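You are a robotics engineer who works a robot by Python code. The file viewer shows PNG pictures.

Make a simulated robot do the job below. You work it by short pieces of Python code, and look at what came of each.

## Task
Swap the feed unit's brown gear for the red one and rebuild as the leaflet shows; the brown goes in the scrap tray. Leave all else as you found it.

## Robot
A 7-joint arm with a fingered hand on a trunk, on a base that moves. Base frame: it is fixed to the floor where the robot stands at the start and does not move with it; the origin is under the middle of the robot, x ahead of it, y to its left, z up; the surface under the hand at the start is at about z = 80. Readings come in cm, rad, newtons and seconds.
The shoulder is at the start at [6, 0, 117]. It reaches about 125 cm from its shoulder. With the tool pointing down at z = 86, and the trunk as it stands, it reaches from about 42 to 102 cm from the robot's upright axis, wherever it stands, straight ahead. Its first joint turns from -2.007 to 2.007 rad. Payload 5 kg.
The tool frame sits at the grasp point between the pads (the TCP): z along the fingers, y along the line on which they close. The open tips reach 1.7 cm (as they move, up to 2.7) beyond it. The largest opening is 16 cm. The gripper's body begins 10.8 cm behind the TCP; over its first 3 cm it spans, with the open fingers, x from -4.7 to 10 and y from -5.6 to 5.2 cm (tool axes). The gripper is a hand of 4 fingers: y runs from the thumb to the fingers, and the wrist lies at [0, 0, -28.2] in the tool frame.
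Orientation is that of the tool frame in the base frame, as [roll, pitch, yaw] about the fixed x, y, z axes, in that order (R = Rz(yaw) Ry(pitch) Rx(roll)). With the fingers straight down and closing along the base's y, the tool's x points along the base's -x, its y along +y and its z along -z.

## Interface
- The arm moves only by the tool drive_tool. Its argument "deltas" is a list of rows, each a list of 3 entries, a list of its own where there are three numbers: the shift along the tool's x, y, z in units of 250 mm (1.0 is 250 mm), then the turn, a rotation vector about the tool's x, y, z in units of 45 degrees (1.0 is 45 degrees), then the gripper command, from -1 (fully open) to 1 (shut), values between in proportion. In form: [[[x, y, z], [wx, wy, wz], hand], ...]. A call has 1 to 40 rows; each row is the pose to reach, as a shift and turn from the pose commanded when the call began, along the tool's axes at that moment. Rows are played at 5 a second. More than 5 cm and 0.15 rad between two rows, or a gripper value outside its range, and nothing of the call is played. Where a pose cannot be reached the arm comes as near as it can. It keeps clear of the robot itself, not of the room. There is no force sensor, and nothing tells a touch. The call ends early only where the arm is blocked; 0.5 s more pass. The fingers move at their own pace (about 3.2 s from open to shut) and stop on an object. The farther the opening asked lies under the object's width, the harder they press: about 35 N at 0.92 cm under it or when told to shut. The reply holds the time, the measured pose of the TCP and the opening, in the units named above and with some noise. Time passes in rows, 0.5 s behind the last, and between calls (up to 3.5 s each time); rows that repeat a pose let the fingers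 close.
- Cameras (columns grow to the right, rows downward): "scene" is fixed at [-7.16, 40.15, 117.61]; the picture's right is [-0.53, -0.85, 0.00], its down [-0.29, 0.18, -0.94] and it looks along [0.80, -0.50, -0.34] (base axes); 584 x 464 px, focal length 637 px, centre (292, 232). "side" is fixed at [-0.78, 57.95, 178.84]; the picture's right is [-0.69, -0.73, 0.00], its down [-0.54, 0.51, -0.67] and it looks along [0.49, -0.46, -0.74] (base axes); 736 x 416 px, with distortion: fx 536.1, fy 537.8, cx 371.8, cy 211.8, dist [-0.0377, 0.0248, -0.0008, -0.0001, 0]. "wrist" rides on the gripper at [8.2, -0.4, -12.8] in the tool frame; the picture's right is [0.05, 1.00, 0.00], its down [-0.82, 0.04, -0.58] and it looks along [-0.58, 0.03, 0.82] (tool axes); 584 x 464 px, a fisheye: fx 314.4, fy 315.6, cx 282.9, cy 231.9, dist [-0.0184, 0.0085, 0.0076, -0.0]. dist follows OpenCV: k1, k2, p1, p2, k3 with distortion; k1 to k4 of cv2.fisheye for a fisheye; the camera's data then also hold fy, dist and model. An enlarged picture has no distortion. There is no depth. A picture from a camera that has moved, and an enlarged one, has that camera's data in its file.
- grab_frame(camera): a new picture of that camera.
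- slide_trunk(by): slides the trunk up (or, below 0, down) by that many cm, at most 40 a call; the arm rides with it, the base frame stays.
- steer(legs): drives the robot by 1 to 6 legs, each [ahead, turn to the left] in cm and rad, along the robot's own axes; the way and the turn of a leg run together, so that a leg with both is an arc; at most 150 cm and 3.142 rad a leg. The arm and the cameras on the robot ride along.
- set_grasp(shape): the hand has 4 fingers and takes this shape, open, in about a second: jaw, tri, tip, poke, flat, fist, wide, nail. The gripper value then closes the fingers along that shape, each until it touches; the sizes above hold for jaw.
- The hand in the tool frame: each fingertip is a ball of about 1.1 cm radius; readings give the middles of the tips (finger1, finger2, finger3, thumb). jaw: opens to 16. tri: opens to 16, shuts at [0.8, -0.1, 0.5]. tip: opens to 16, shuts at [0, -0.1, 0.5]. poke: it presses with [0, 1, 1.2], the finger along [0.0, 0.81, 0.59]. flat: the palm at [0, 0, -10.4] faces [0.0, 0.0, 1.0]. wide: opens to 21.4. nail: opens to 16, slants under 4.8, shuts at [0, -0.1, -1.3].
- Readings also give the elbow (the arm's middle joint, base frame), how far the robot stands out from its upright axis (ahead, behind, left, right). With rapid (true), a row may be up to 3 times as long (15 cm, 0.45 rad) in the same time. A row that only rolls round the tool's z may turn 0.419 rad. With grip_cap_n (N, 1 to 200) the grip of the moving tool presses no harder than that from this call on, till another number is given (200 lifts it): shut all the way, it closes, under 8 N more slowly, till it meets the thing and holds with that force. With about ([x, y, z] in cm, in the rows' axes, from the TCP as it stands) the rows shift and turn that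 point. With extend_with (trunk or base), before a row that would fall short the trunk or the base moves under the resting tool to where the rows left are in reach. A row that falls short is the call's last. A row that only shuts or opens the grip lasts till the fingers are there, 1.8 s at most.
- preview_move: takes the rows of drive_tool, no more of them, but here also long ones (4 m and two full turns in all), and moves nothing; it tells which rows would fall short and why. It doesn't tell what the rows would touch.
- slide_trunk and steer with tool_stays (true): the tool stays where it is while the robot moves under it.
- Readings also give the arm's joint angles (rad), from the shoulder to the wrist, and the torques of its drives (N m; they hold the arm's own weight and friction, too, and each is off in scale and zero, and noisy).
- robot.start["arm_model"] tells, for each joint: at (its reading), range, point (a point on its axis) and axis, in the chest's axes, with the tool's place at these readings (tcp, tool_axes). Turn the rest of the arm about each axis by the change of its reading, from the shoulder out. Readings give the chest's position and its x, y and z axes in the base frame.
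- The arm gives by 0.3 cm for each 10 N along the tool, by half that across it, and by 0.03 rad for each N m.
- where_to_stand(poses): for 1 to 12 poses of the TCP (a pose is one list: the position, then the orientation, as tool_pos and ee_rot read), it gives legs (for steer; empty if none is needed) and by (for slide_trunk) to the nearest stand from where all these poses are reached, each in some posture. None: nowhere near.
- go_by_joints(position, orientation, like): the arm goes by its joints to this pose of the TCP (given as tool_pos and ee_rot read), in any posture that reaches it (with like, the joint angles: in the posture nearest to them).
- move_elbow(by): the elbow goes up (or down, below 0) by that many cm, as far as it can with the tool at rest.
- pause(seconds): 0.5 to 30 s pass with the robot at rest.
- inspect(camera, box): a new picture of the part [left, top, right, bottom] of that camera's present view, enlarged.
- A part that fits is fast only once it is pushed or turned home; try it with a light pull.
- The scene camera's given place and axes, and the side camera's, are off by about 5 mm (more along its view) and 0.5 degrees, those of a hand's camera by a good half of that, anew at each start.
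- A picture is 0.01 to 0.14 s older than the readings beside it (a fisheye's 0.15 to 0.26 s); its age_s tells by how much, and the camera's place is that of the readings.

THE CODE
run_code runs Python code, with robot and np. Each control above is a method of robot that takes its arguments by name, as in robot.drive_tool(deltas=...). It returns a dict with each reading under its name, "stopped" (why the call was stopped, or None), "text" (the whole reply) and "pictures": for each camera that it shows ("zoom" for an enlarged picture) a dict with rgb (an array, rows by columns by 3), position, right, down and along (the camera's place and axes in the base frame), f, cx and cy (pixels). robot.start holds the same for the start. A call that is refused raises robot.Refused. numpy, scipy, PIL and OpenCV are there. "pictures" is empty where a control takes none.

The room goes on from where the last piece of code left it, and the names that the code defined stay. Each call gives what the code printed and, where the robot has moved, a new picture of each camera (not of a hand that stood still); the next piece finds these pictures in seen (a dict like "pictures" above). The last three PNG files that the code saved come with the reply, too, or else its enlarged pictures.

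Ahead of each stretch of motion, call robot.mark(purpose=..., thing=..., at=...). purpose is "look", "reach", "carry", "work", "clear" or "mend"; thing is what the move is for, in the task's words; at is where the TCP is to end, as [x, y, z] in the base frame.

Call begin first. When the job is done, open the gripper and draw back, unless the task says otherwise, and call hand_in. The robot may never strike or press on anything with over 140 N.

Request:
begin()

```text
The code runs in /workdir/runs/start0.
time_s: 0.0
tool_pos: [72.31, -13.85, 103.29]
ee_rot: [3.141, 0.0, -3.141]
grip_width: 16.01
shape: jaw
fingertips: [[3.02, 8.98, 0.69], [0.01, 9.05, 0.65], [-3.02, 8.98, 0.8], [-0.01, -9.22, 0.36]]
joint angles: [0.531, 0.583, 0.442, 1.719, -0.302, 0.909, -1.536]
joint torques: [0.41, -34.05, 4.83, -14.77, 0.25, 0.13, 0.16]
elbow: [33.3, -14.01, 156.3]
trunk travel left (down, up): [-52.5, 46.5]
robot x, y, heading: [-0.54, 0.02, -0.001]
stands out: [77.8, 31.0, 35.0, 35.0]
chest position: [-0.02, -0.04, 117.06]
chest axes: [[1.0, 0.0, -0.0001], [0.0, 1.0, 0.0], [0.0001, 0.0, 1.0]]
at 0 s; pictures: scene, wrist, side
```

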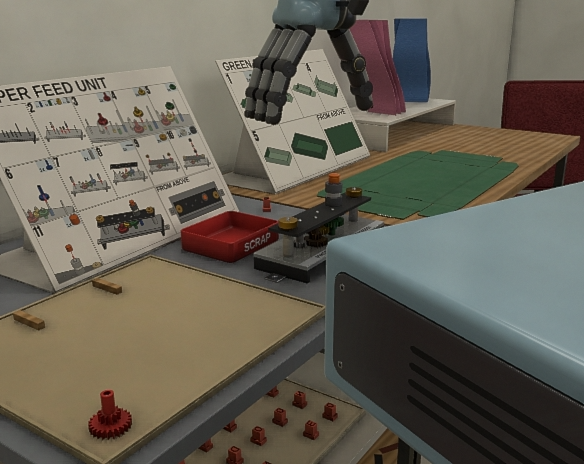

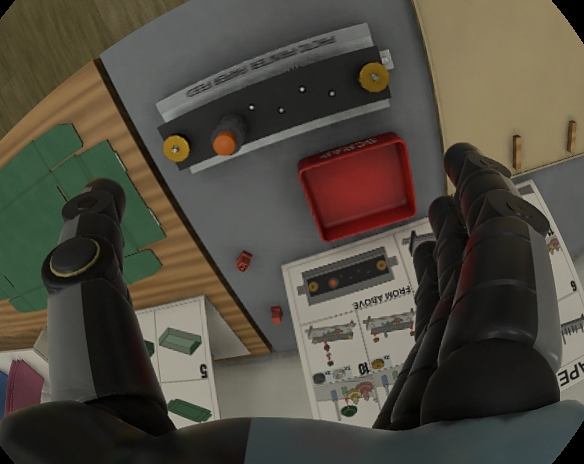

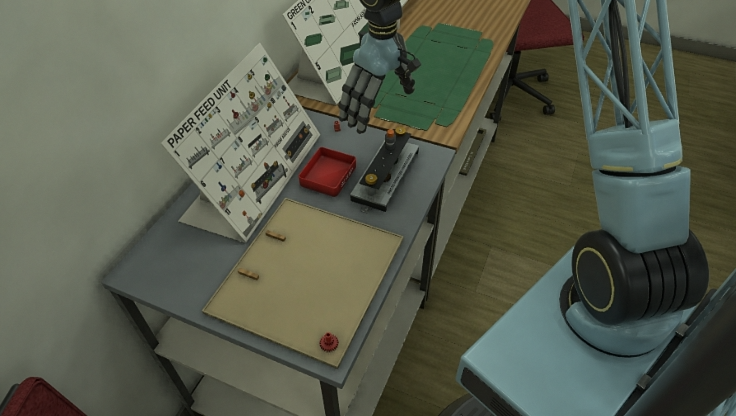

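```python
from PIL import Image
import cv2, json
def save(p,name):
    Image.fromarray(np.asarray(p['rgb']).astype(np.uint8)).save(name)
print(robot.start.keys())
print(robot.start['arm_model'])
for k,p in robot.start['pictures'].items():
    print(k,{a:(b if a!='rgb' else b.shape) for a,b in p.items()})
r=robot.inspect(camera='scene',box=[0,60,240,300]); save(r['pictures']['zoom'],'a.png'); print(r['text'])
r=robot.inspect(camera='scene',box=[240,160,400,290]); save(r['pictures']['zoom'],'b.png')
r=robot.inspect(camera='side',box=[150,35,330,250]); save(r['pictures']['zoom'],'c.png')
print({a:(b if a!='rgb' else b.shape) for a,b in r['pictures']['zoom'].items()})
```

```text
dict_keys(['stopped', 'text', 'time_s', 'tool_pos', 'ee_rot', 'grip_width', 'shape', 'fingertips', 'joint angles', 'joint torques', 'elbow', 'trunk travel left (down, up)', 'robot x, y, heading', 'stands out', 'chest position', 'chest axes', 'pictures', 'arm_model'])
{'at': [0.53128, 0.58242, 0.44209, 1.71845, -0.30194, 0.90844, -1.53641], 'range': [[-1.95477, 1.95477], [-0.31416, 2.70526], [-2.56563, 2.56563], [0.03491, 2.56563], [-2.86234, 2.86234], [-2.00713, 2.00713], [-3.00197, 3.00197]], 'point': [[5.99, 0.0, -9.99], [5.99, 0.0, 0.01], [13.09, -4.17, 12.52], [33.41, -13.96, 39.55], [47.61, -14.76, 33.75], [72.31, -13.89, 14.49], [72.32, -13.89, 7.49]], 'axis': [[0.0001, 0.0, -1.0], [0.5066, 0.8622, 0.0], [0.4741, -0.2786, 0.8352], [0.1498, 0.9603, 0.2353], [0.7884, 0.0276, -0.6145], [-0.0344, 0.9994, 0.0008], [0.0005, 0.0008, -1.0]], 'slides': [False, False, False, False, False, False, False], 'tcp': [72.33, -13.87, -13.68], 'tool_axes': [[-1.0, -0.0001, -0.0005], [-0.0001, 1.0, 0.0008], [0.0005, 0.0008, -1.0]]}
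scene {'position': array([ -7.16,  40.15, 117.61]), 'right': array([-0.5312, -0.8473,  0.    ]), 'down': array([-0.2863,  0.1795, -0.9412]), 'along': array([ 0.7974, -0.4999, -0.3379]), 'f': 637.4, 'cx': 292.0, 'cy': 232.0, 'age_s': 0.035, 'rgb': (464, 584, 3)}
wrist {'position': array([ 64.34, -14.4 , 116.06]), 'right': array([-0.0513,  0.9987,  0.0014]), 'down': array([0.8158, 0.0411, 0.5769]), 'along': array([ 0.5761,  0.0308, -0.8169]), 'f': 314.4, 'cx': 282.9, 'cy': 231.9, 'fy': 315.6, 'dist': array([-0.0184,  0.0085,  0.0076, -0.    ]), 'model': 'fisheye', 'age_s': 0.229, 'rgb': (464, 584, 3)}
side {'position': array([ -0.78,  57.95, 178.84]), 'right': array([-0.6873, -0.7264,  0.    ]), 'down': array([-0.5364,  0.5076, -0.6743]), 'along': array([ 0.4898, -0.4634, -0.7385]), 'f': 536.1, 'cx': 371.8, 'cy': 211.8, 'fy': 537.8, 'dist': array([-0.0377,  0.0248, -0.0008, -0.0001,  0.    ]), 'model': 'radial', 'age_s': 0.027, 'rgb': (416, 736, 3)}
1.93 times; it has an f, cx and cy of its own
{'position': array([ -0.78,  57.95, 178.84]), 'right': array([-0.6873, -0.7264,  0.    ]), 'down': array([-0.5364,  0.5076, -0.6743]), 'along': array([ 0.4898, -0.4634, -0.7385]), 'f': 1032.7, 'cx': 623.5, 'cy': 342.0, 'age_s': 0.027, 'rgb': (416, 736, 3)}
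at 0 s; pictures: a.png, b.png, c.png
```

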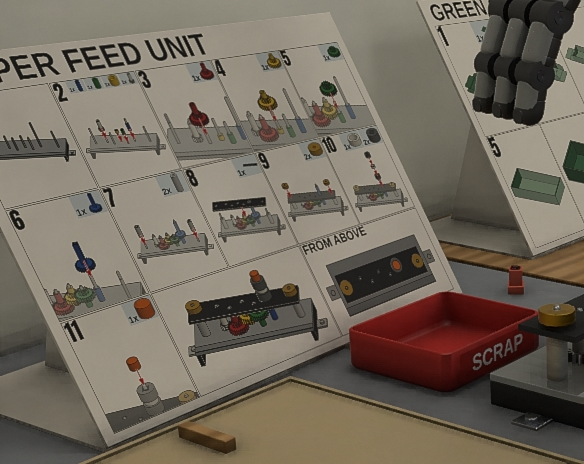

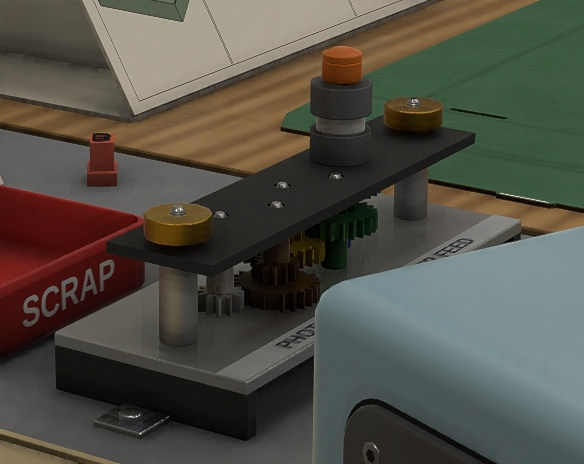

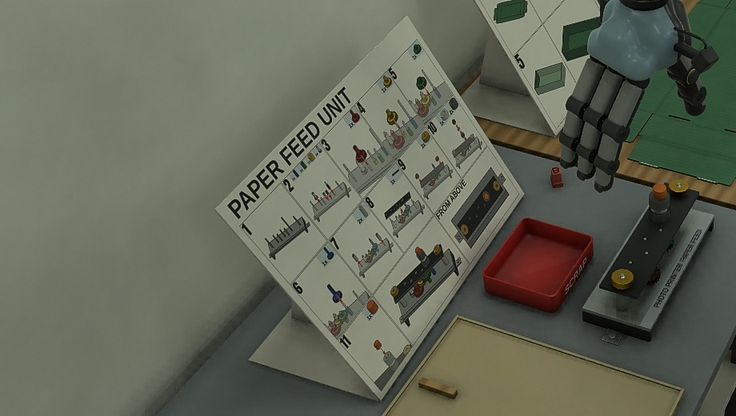

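```python
def zoom(cam,box,name=None,scale=2):
    r=robot.inspect(camera=cam,box=box); p=r['pictures']['zoom']
    if name:
        im=Image.fromarray(np.asarray(p['rgb']).astype(np.uint8))
        im=im.resize((int(im.width*scale),int(im.height*scale)),Image.LANCZOS); im.save(name)
    return p
zoom('scene',[0,85,97,162],'a.png');
zoom('scene',[75,75,185,162],'b.png');
zoom('scene',[95,125,205,205],'c.png');
```

```text
at 0 s; pictures: a.png, b.png, c.png
```

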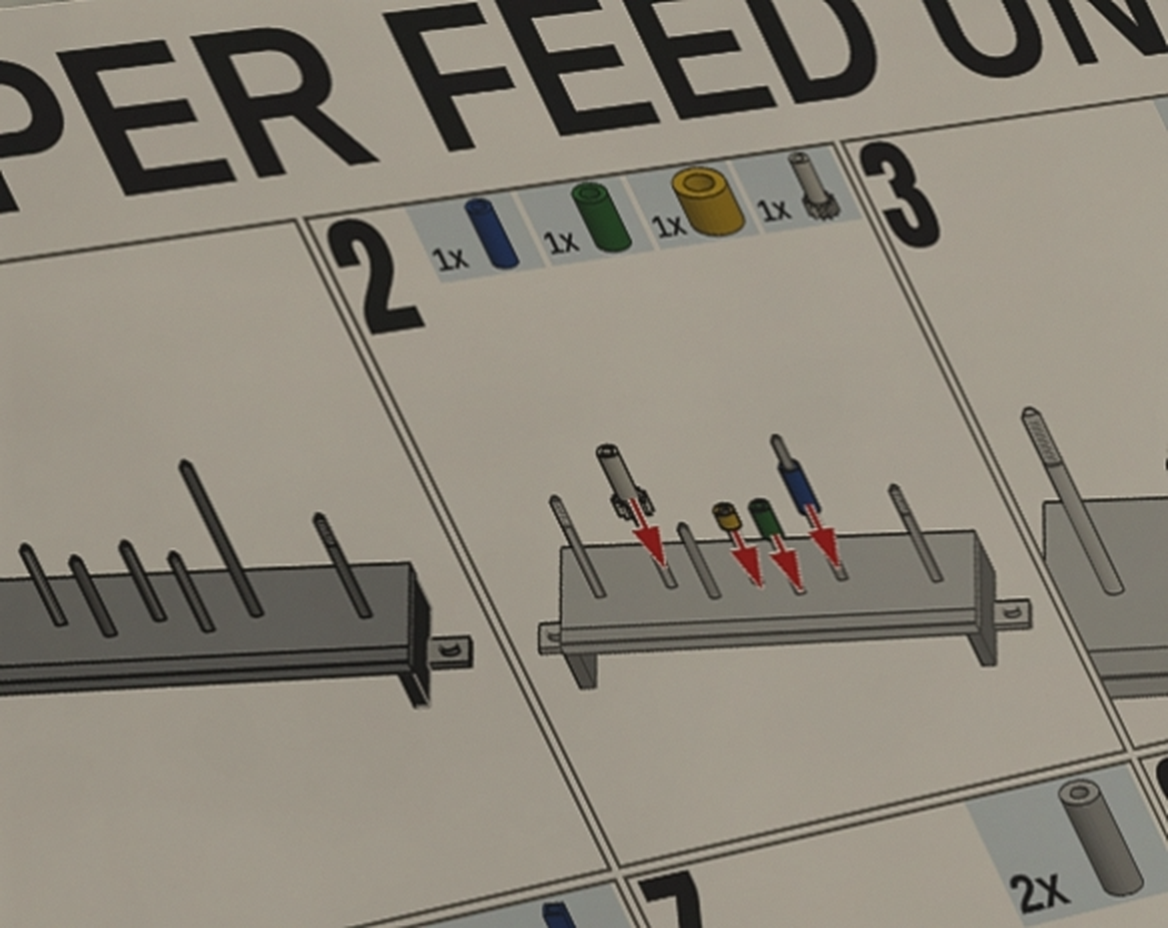

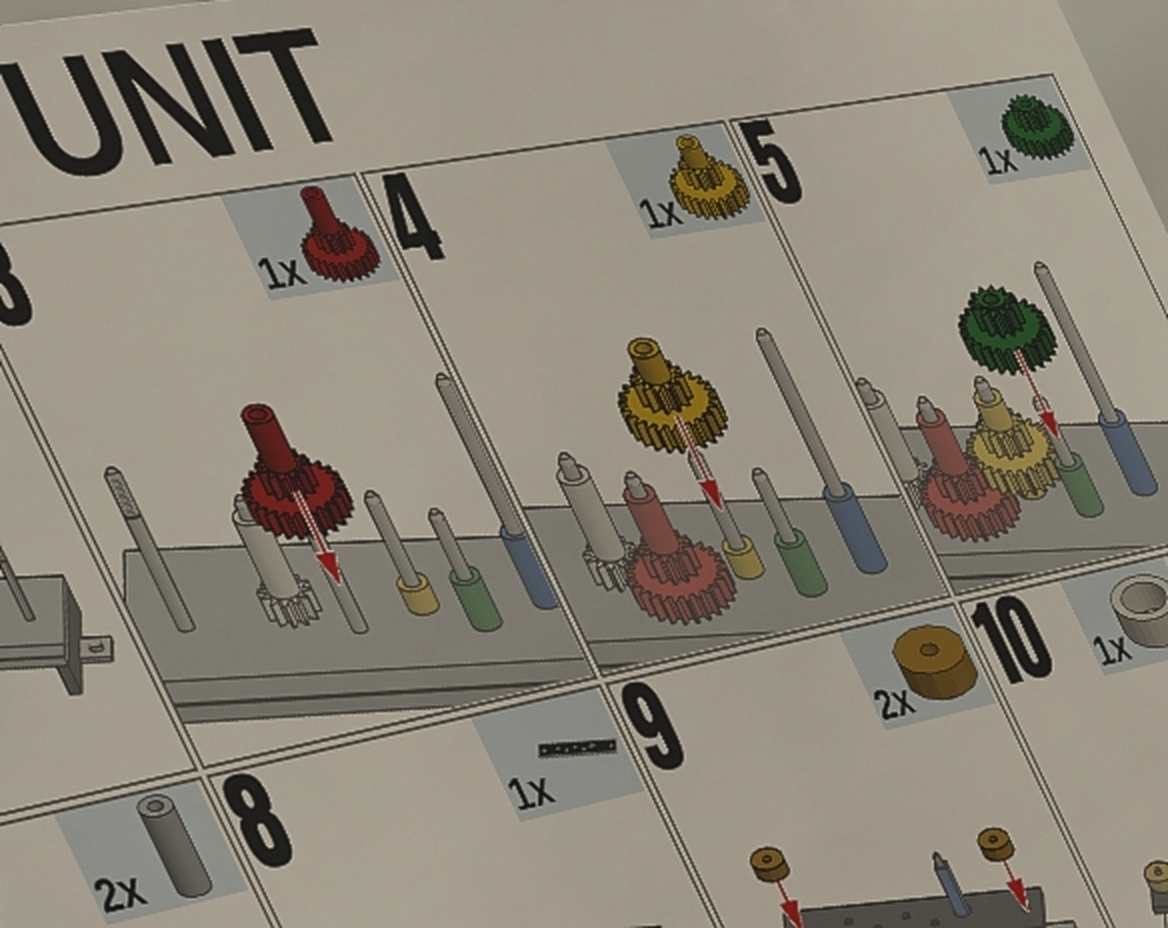

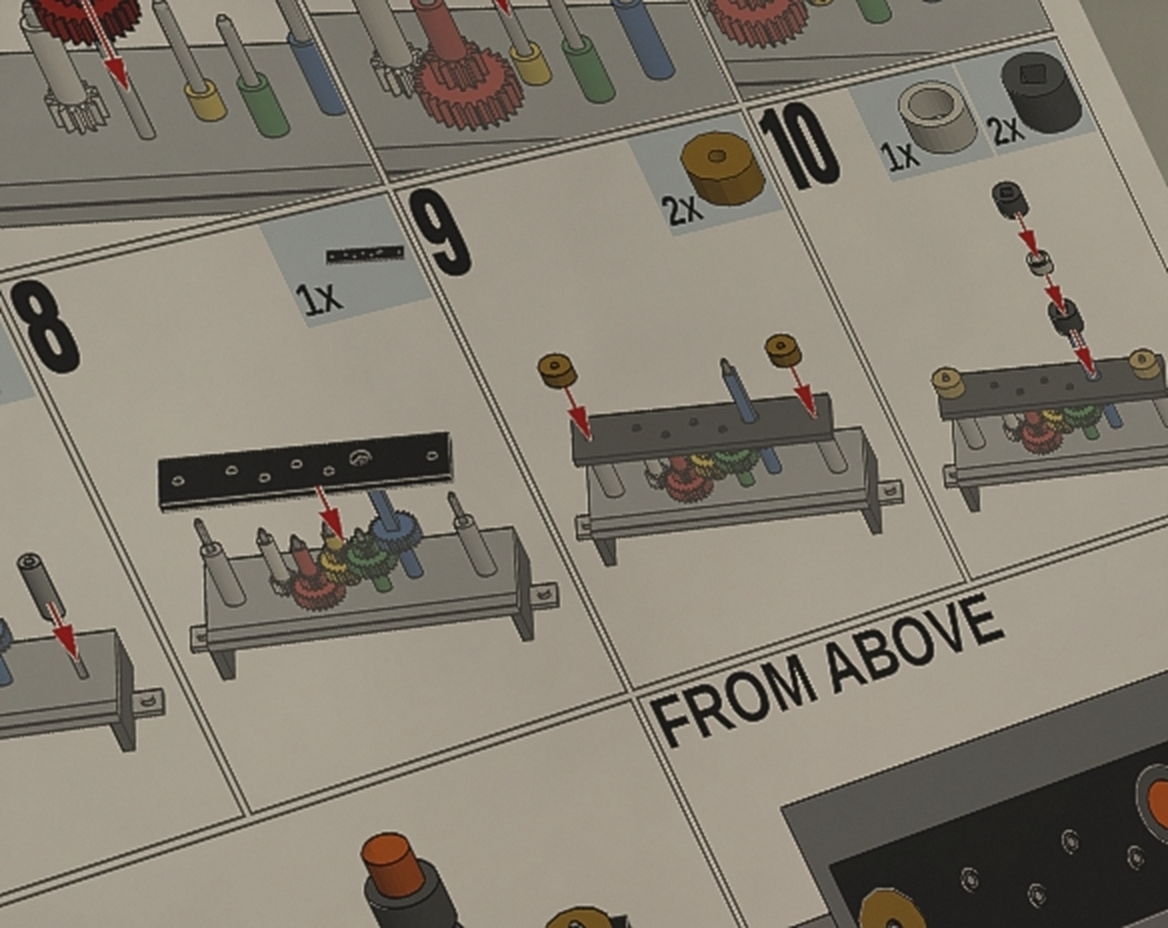

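```python
zoom('scene',[5,150,115,230],'a.png');
zoom('scene',[25,205,125,285],'b.png');
zoom('scene',[90,170,225,260],'c.png');
```

```text
at 0 s; pictures: a.png, b.png, c.png
```

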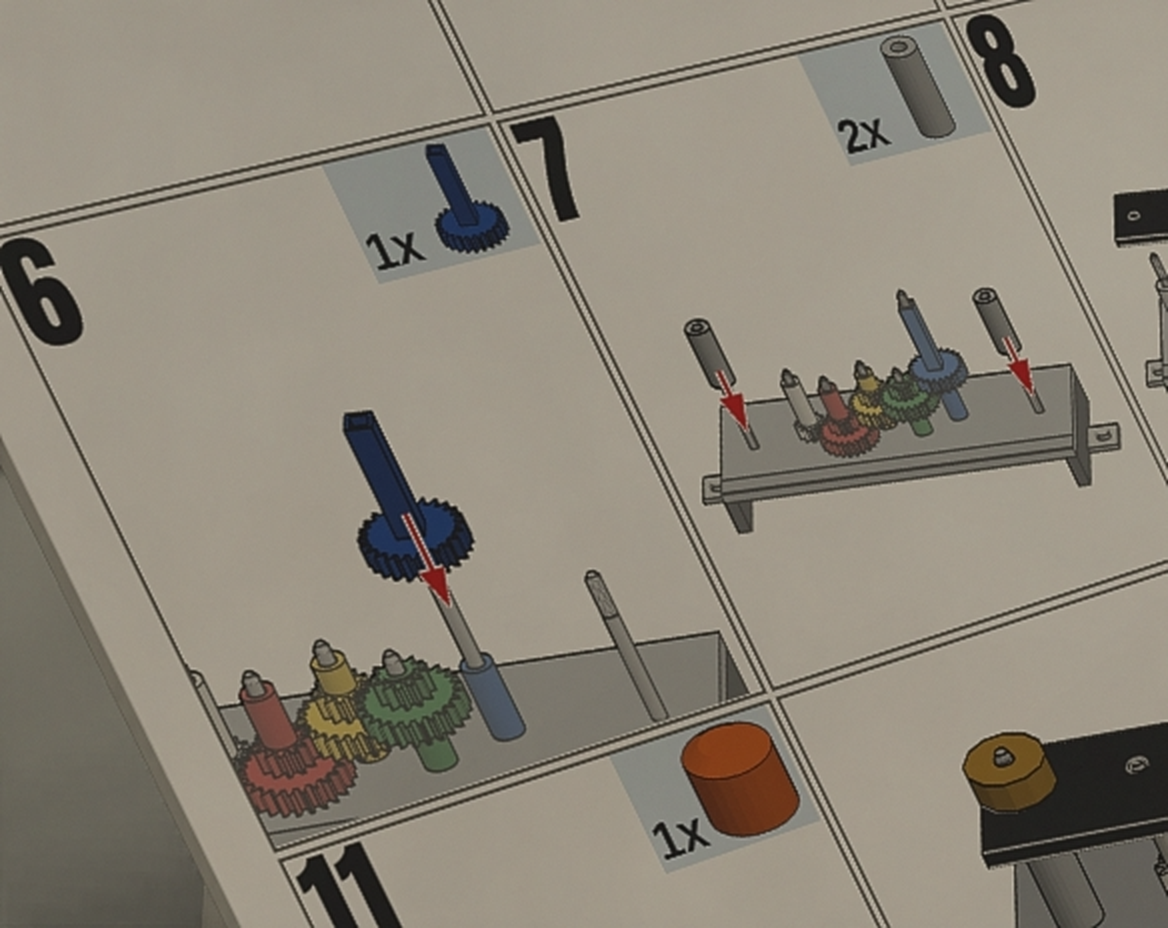

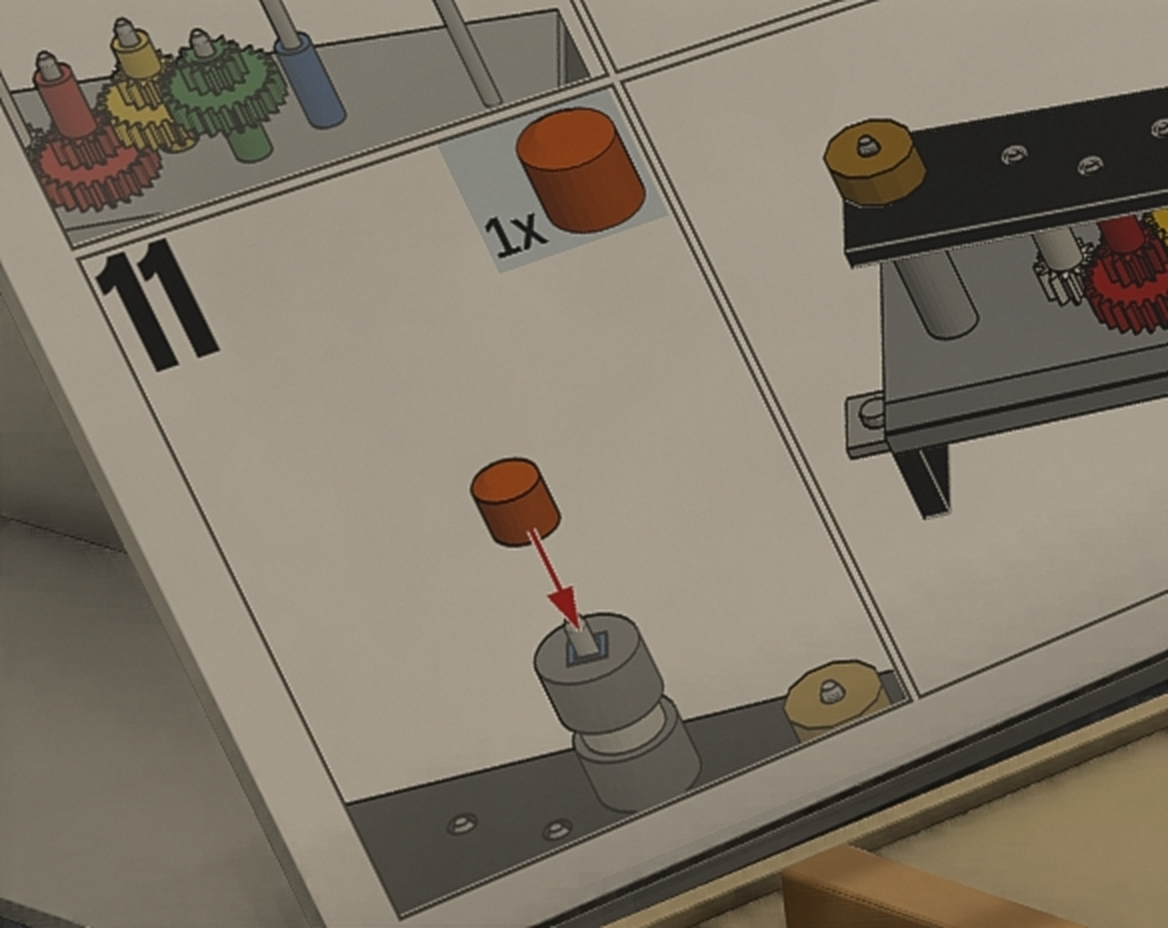

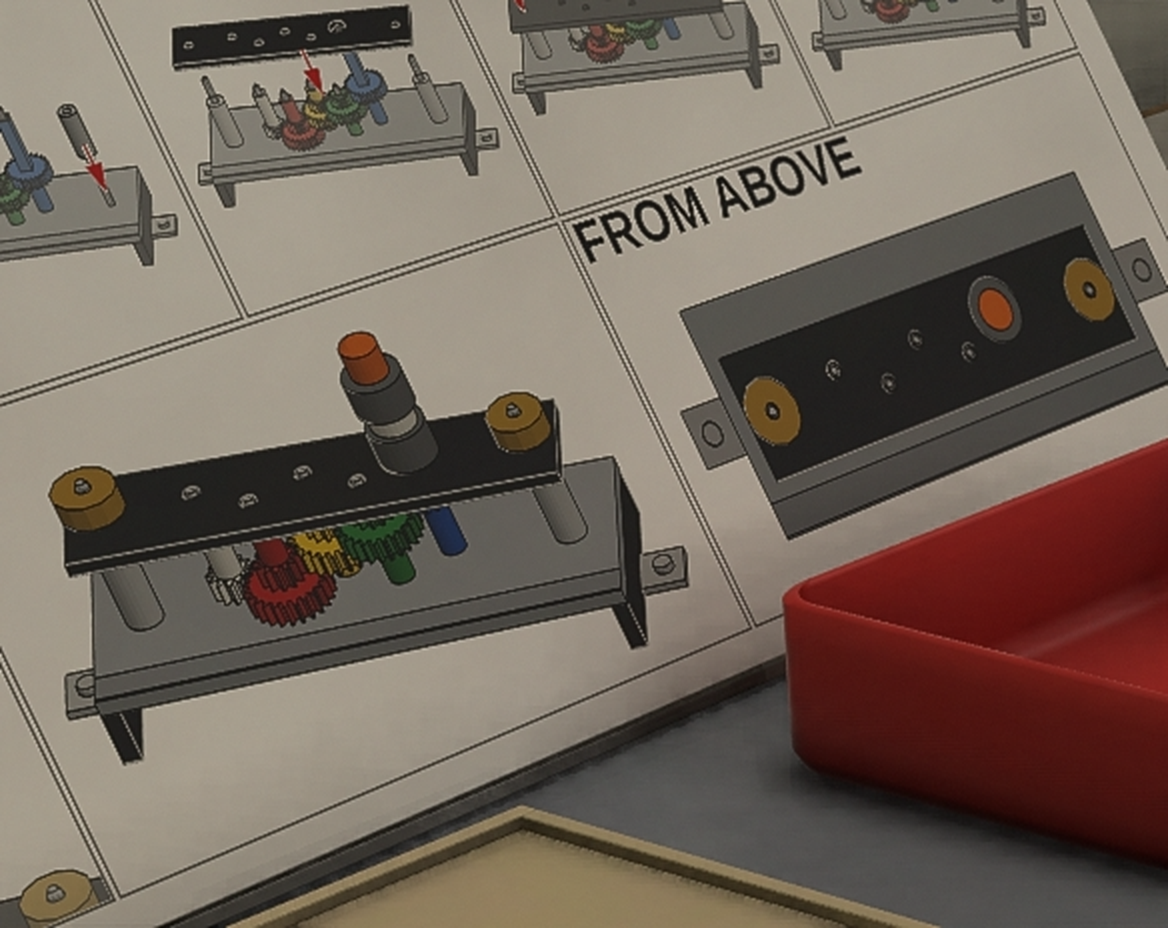

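```python
Z={}
Z['s1']=zoom('scene',[250,200,347,277],'a.png');
Z['s2']=zoom('scene',[290,165,387,242],'b.png');
Z['w1']=zoom('wrist',[150,10,410,190],'c.png');
for k in Z: print(k,{a:(b if a!='rgb' else b.shape) for a,b in Z[k].items()})
```

```text
s1 {'position': array([ -7.16,  40.15, 117.61]), 'right': array([-0.5312, -0.8473,  0.    ]), 'down': array([-0.2863,  0.1795, -0.9412]), 'along': array([ 0.7974, -0.4999, -0.3379]), 'f': 3837.6, 'cx': 252.9, 'cy': 192.9, 'age_s': 0.035, 'rgb': (464, 584, 3)}
s2 {'position': array([ -7.16,  40.15, 117.61]), 'right': array([-0.5312, -0.8473,  0.    ]), 'down': array([-0.2863,  0.1795, -0.9412]), 'along': array([ 0.7974, -0.4999, -0.3379]), 'f': 3837.6, 'cx': 12.0, 'cy': 403.6, 'age_s': 0.035, 'rgb': (464, 584, 3)}
w1 {'position': array([ 64.34, -14.4 , 116.06]), 'right': array([-0.0513,  0.9987,  0.0014]), 'down': array([0.8158, 0.0411, 0.5769]), 'along': array([ 0.5761,  0.0308, -0.8169]), 'f': 536.6, 'cx': 299.5, 'cy': 576.7, 'age_s': 0.229, 'rgb': (584, 584, 3)}
at 0 s; pictures: a.png, b.png, c.png
```

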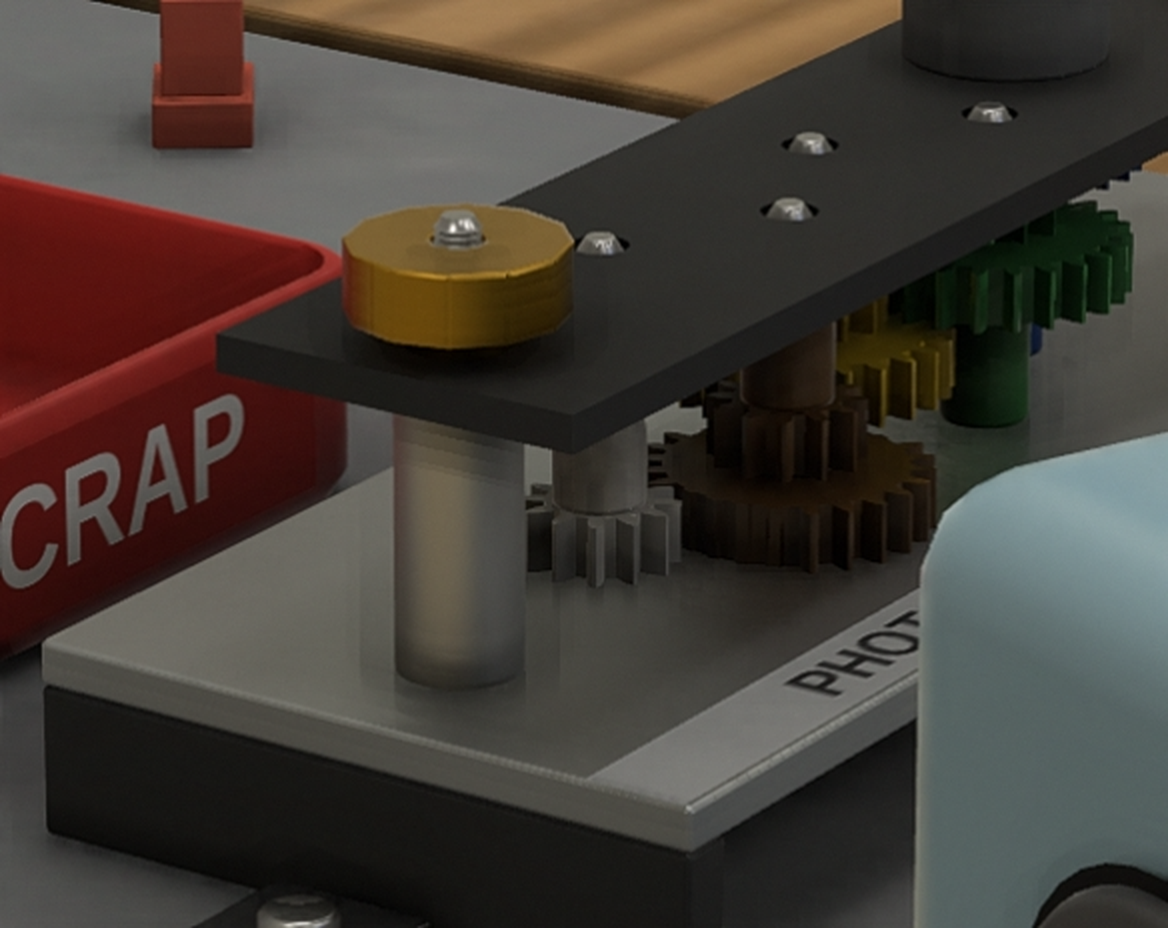

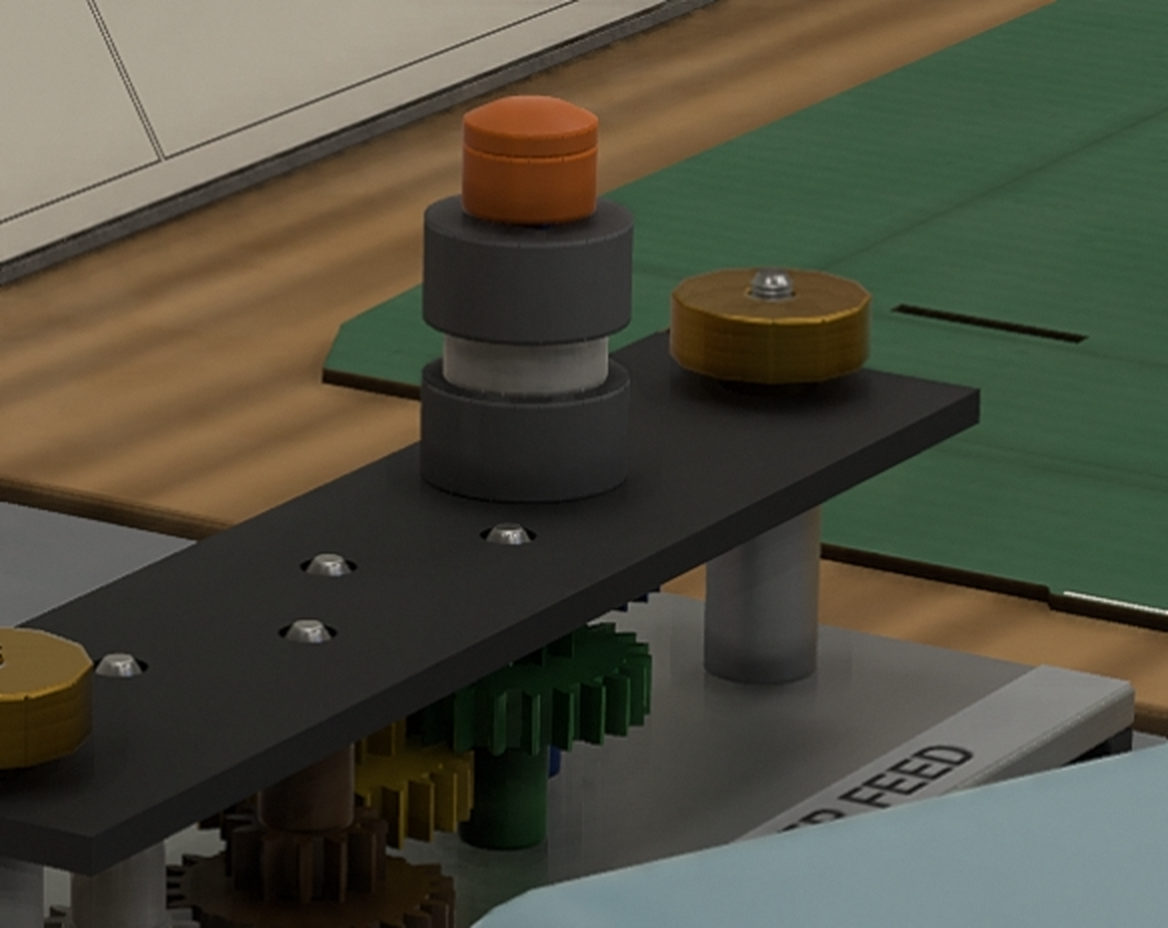

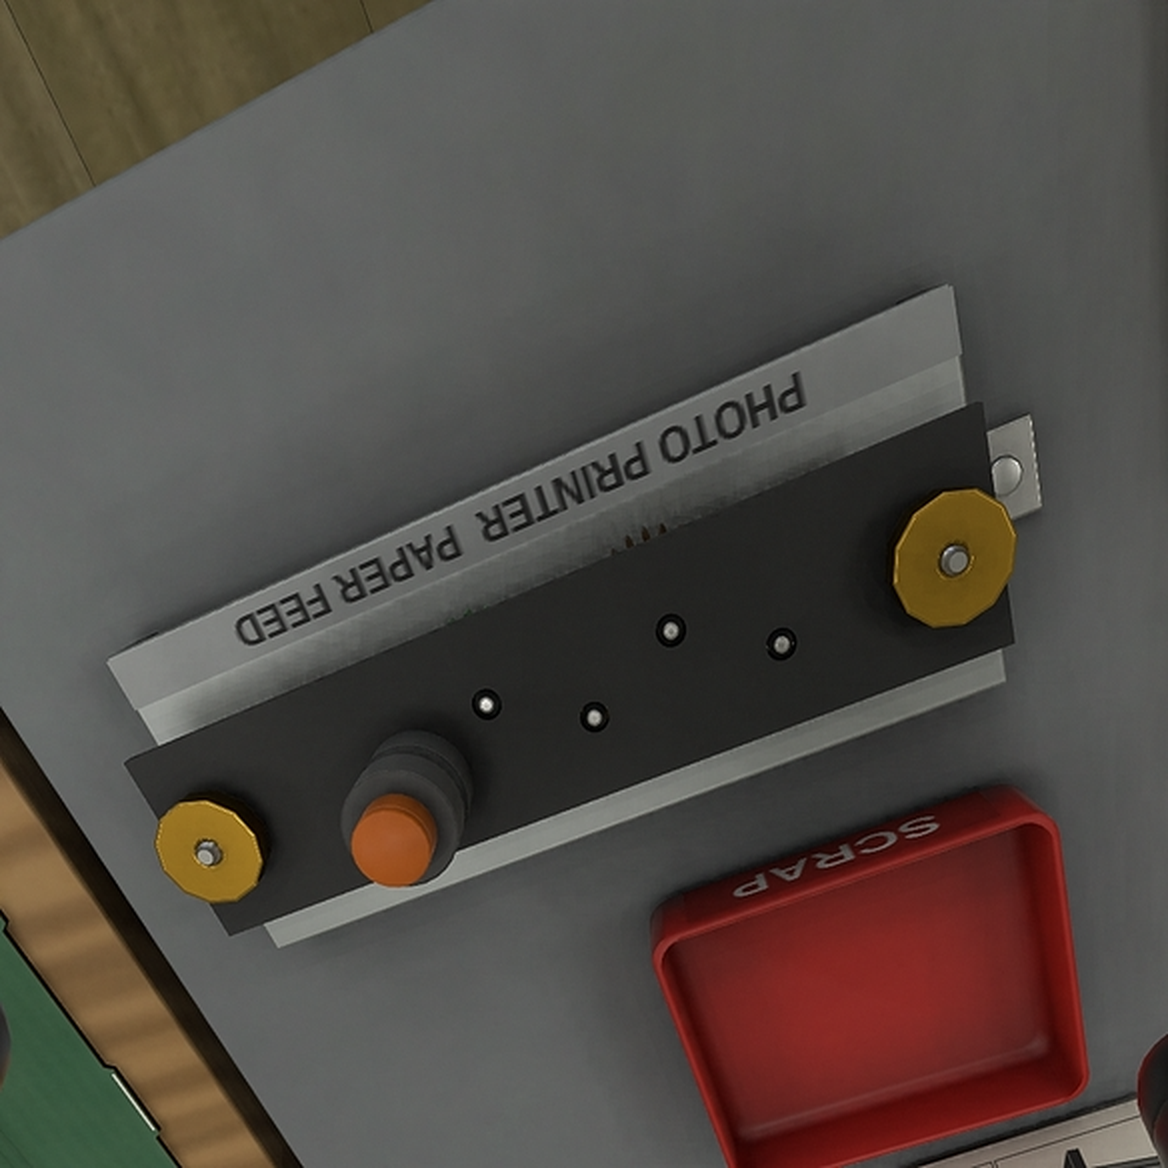

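```python
Z['d1']=zoom('side',[325,120,450,215],'a.png');
Z['s3']=zoom('scene',[62,375,159,452],'b.png');
Z['d2']=zoom('side',[190,190,420,375],'c.png');
for k in Z: print(k,{a:(b if a!='rgb' else b.shape) for a,b in Z[k].items()})
```

```text
s1 {'position': array([ -7.16,  40.15, 117.61]), 'right': array([-0.5312, -0.8473,  0.    ]), 'down': array([-0.2863,  0.1795, -0.9412]), 'along': array([ 0.7974, -0.4999, -0.3379]), 'f': 3837.6, 'cx': 252.9, 'cy': 192.9, 'age_s': 0.035, 'rgb': (464, 584, 3)}
s2 {'position': array([ -7.16,  40.15, 117.61]), 'right': array([-0.5312, -0.8473,  0.    ]), 'down': array([-0.2863,  0.1795, -0.9412]), 'along': array([ 0.7974, -0.4999, -0.3379]), 'f': 3837.6, 'cx': 12.0, 'cy': 403.6, 'age_s': 0.035, 'rgb': (464, 584, 3)}
w1 {'position': array([ 64.34, -14.4 , 116.06]), 'right': array([-0.0513,  0.9987,  0.0014]), 'down': array([0.8158, 0.0411, 0.5769]), 'along': array([ 0.5761,  0.0308, -0.8169]), 'f': 536.6, 'cx': 299.5, 'cy': 576.7, 'age_s': 0.229, 'rgb': (584, 584, 3)}
d1 {'position': array([ -0.78,  57.95, 178.84]), 'right': array([-0.6873, -0.7264,  0.    ]), 'down': array([-0.5364,  0.5076, -0.6743]), 'along': array([ 0.4898, -0.4634, -0.7385]), 'f': 2351.2, 'cx': 298.8, 'cy': 401.7, 'age_s': 0.027, 'rgb': (416, 736, 3)}
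s3 {'position': array([ -7.16,  40.15, 117.61]), 'right': array([-0.5312, -0.8473,  0.    ]), 'down': array([-0.2863,  0.1795, -0.9412]), 'along': array([ 0.7974, -0.4999, -0.3379]), 'f': 3837.6, 'cx': 1384.7, 'cy': -860.7, 'age_s': 0.035, 'rgb': (464, 584, 3)}
d2 {'position': array([ -0.78,  57.95, 178.84]), 'right': array([-0.6873, -0.7264,  0.    ]), 'down': array([-0.5364,  0.5076, -0.6743]), 'along': array([ 0.4898, -0.4634, -0.7385]), 'f': 1200.6, 'cx': 518.8, 'cy': 48.7, 'age_s': 0.027, 'rgb': (416, 736, 3)}
at 0 s; pictures: a.png, b.png, c.png
```

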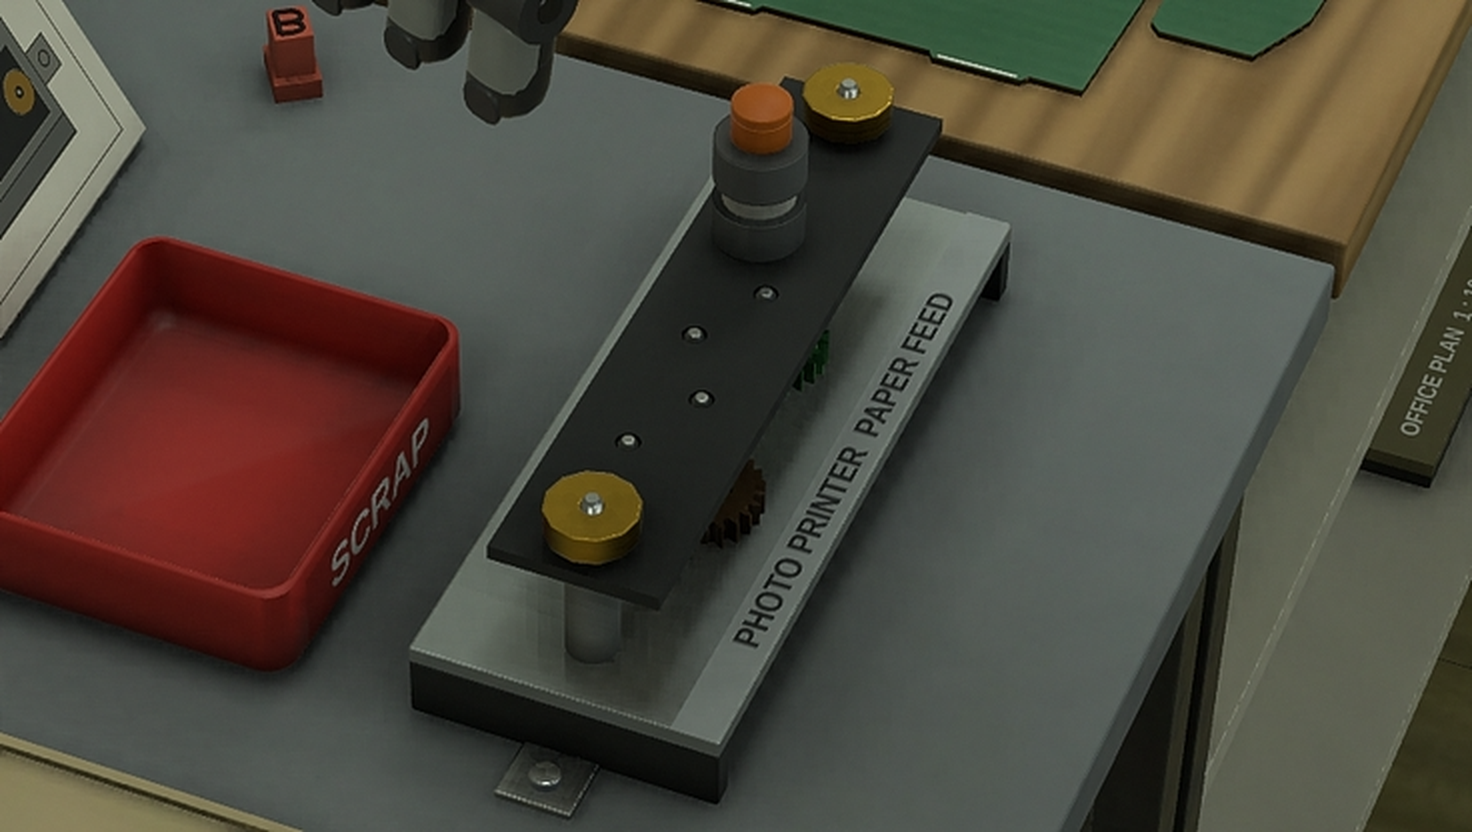

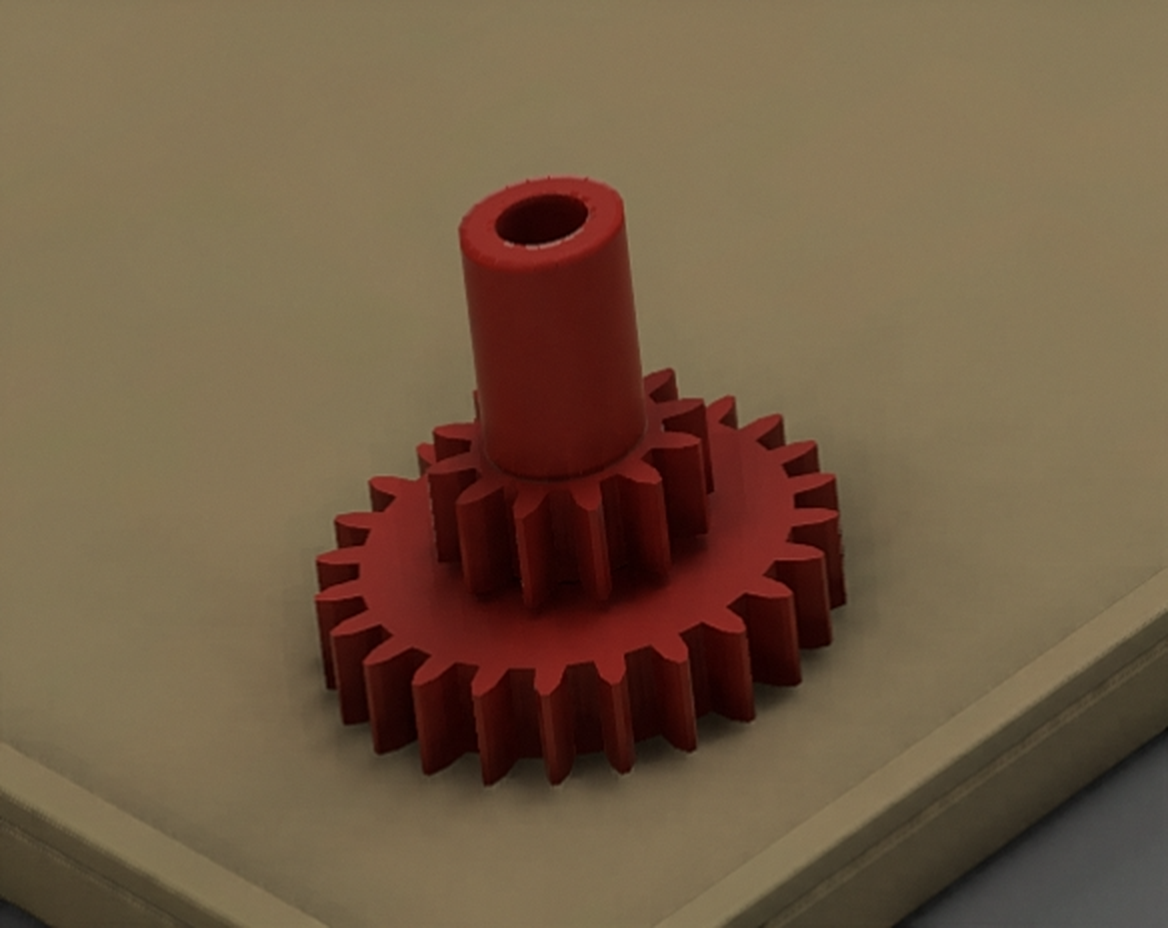

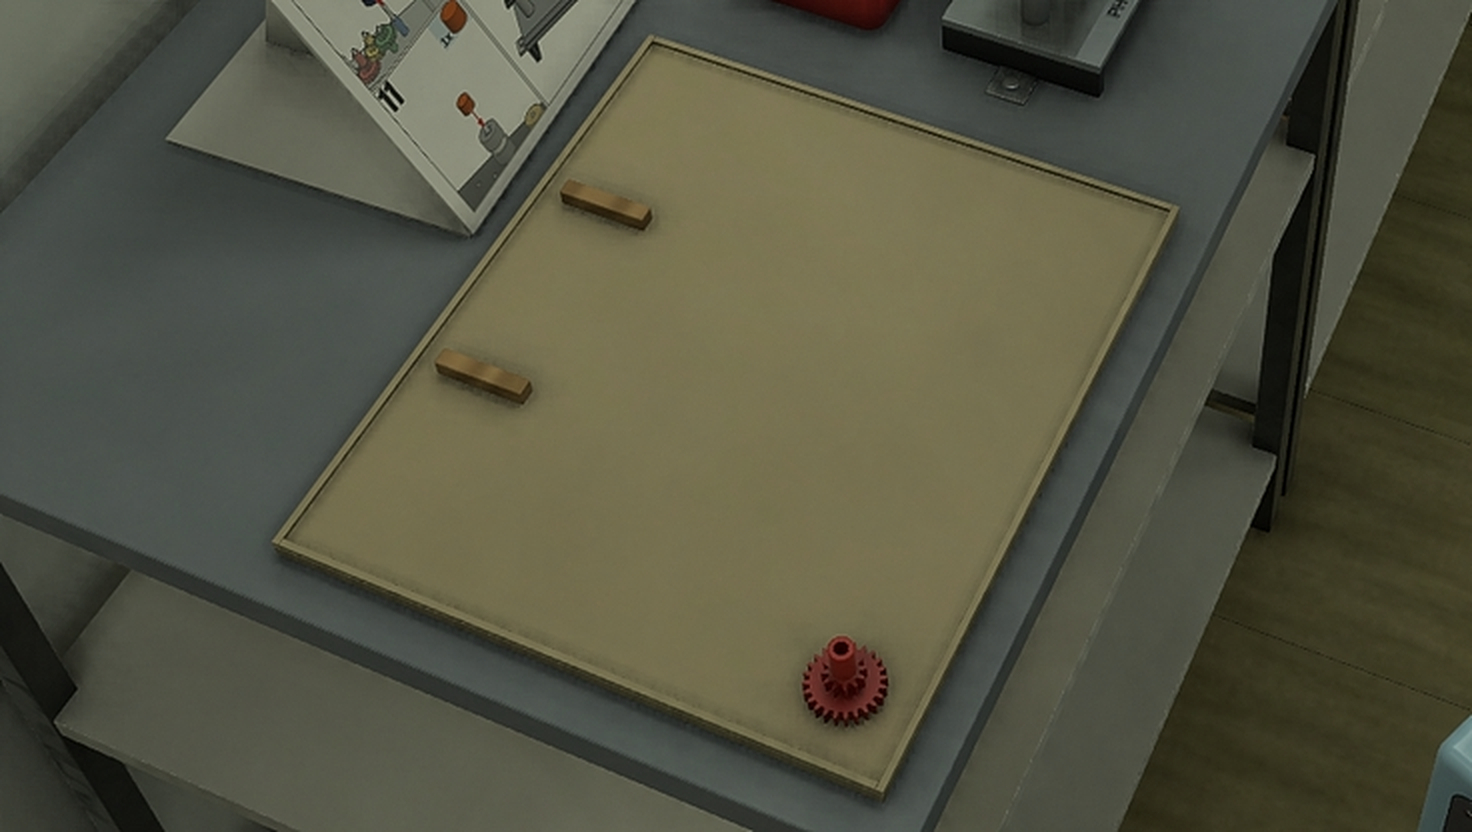

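```python
from scipy.spatial.transform import Rotation as Rot
from scipy.optimize import least_squares
np.set_printoptions(precision=3,suppress=True,linewidth=160)
def ray(p,u,v,s=2):
    u=u/s;v=v/s
    d=p['right']*(u-p['cx'])/p['f']+p['down']*(v-p['cy'])/p['f']+p['along']
    return np.array(p['position'],float),d/np.linalg.norm(d)
def proj(p,X,s=2):
    d=np.asarray(X,float)-p['position']
    z=d@p['along']
    return np.stack([(d@p['right'])/z*p['f']+p['cx'],(d@p['down'])/z*p['f']+p['cy']],-1)*s
def tri(rays):
    A=np.zeros((3,3));b=np.zeros(3)
    for o,d in rays:
        M=np.eye(3)-np.outer(d,d);A+=M;b+=M@o
    X=np.linalg.solve(A,b)
    return X,[np.linalg.norm(np.cross(X-o,d)) for o,d in rays]
def onz(p,u,v,z,s=2):
    o,d=ray(p,u,v,s);return o+d*(z-o[2])/d[2]
obs={
'nutL':[('s1',458,215),('w1',955,560),('d1',593,499)],
'white':[('s1',601,237),('w1',782,644),('d1',628,439)],
'brown':[('s1',790,203),('w1',671,631),('d1',702,397)],
'yellow':[('s1',811,137),('w1',594,717),('d1',695,332)],
'green':[('s1',990,107),('w1',486,704),('d1',766,292)],
'nutR':[('s2',771,275),('w1',207,853),('d1',849,85)],
'cap':[('s2',531,112),('w1',391,848),('d1',762,99)],
'pLn':[('s1',574,414),('w1',981,402),('d1',659,598)],
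'pLf':[('s1',218,335),('w1',1014,642),('d1',487,545)],
'pRn':[('s2',979,388),('w1',124,761),('d1',942,119)],
'pRf':[('w1',230,936),('d1',785,78)],
'bLn':[('s1',690,811),('w1',950,285),('d1',720,745)],
'bLf':[('s1',43,645),('w1',1006,681),('d1',411,650)],
'bRn':[('s2',1132,683),('w1',107,661),('d1',1010,224)],
}
for k,o in obs.items():
    X,e=tri([ray(Z[c],u,v) for c,u,v in o]);print(k,X,np.array(e))
print(tri([ray(Z['s3'],542,219),ray(Z['d2'],842,647)]))
```

```text
nutL [67.17  -6.091 88.561] [0.33  0.228 0.312]
white [69.348 -9.517 87.078] [0.333 0.223 0.348]
brown [ 69.192 -12.284  87.072] [0.335 0.221 0.329]
yellow [ 71.321 -14.073  87.056] [0.344 0.238 0.338]
green [ 71.16  -16.83   87.041] [0.35  0.253 0.326]
nutR [ 74.936 -24.04   88.516] [0.379 0.287 0.334]
cap [ 73.306 -18.614  91.962] [0.348 0.273 0.338]
pLn [64.225 -5.827 87.012] [0.325 0.212 0.321]
pLf [69.009 -3.764 86.969] [0.334 0.202 0.368]
pRn [ 73.116 -26.35   86.988] [0.38  0.296 0.329]
pRf [ 77.457 -24.098  87.666] [0.107 0.107]
bLn [61.901 -5.964 82.785] [0.342 0.177 0.339]
bLf [70.661 -2.175 82.7  ] [0.342 0.162 0.367]
bRn [ 71.517 -28.028  82.802] [0.383 0.263 0.346]
(array([44.055, 27.711, 84.144]), [np.float64(0.29653069152502626), np.float64(0.2965306915250304)])
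at 0 s; pictures: none, as the robot has not moved
```

```python
Z['h1']=zoom('scene',[220,0,390,135],'a.png');
Z['h2']=zoom('scene',[230,55,327,132],'b.png');
Z['h3']=zoom('scene',[310,45,407,122],'c.png');
```

```text
at 0 s; pictures: a.png, b.png, c.png
```

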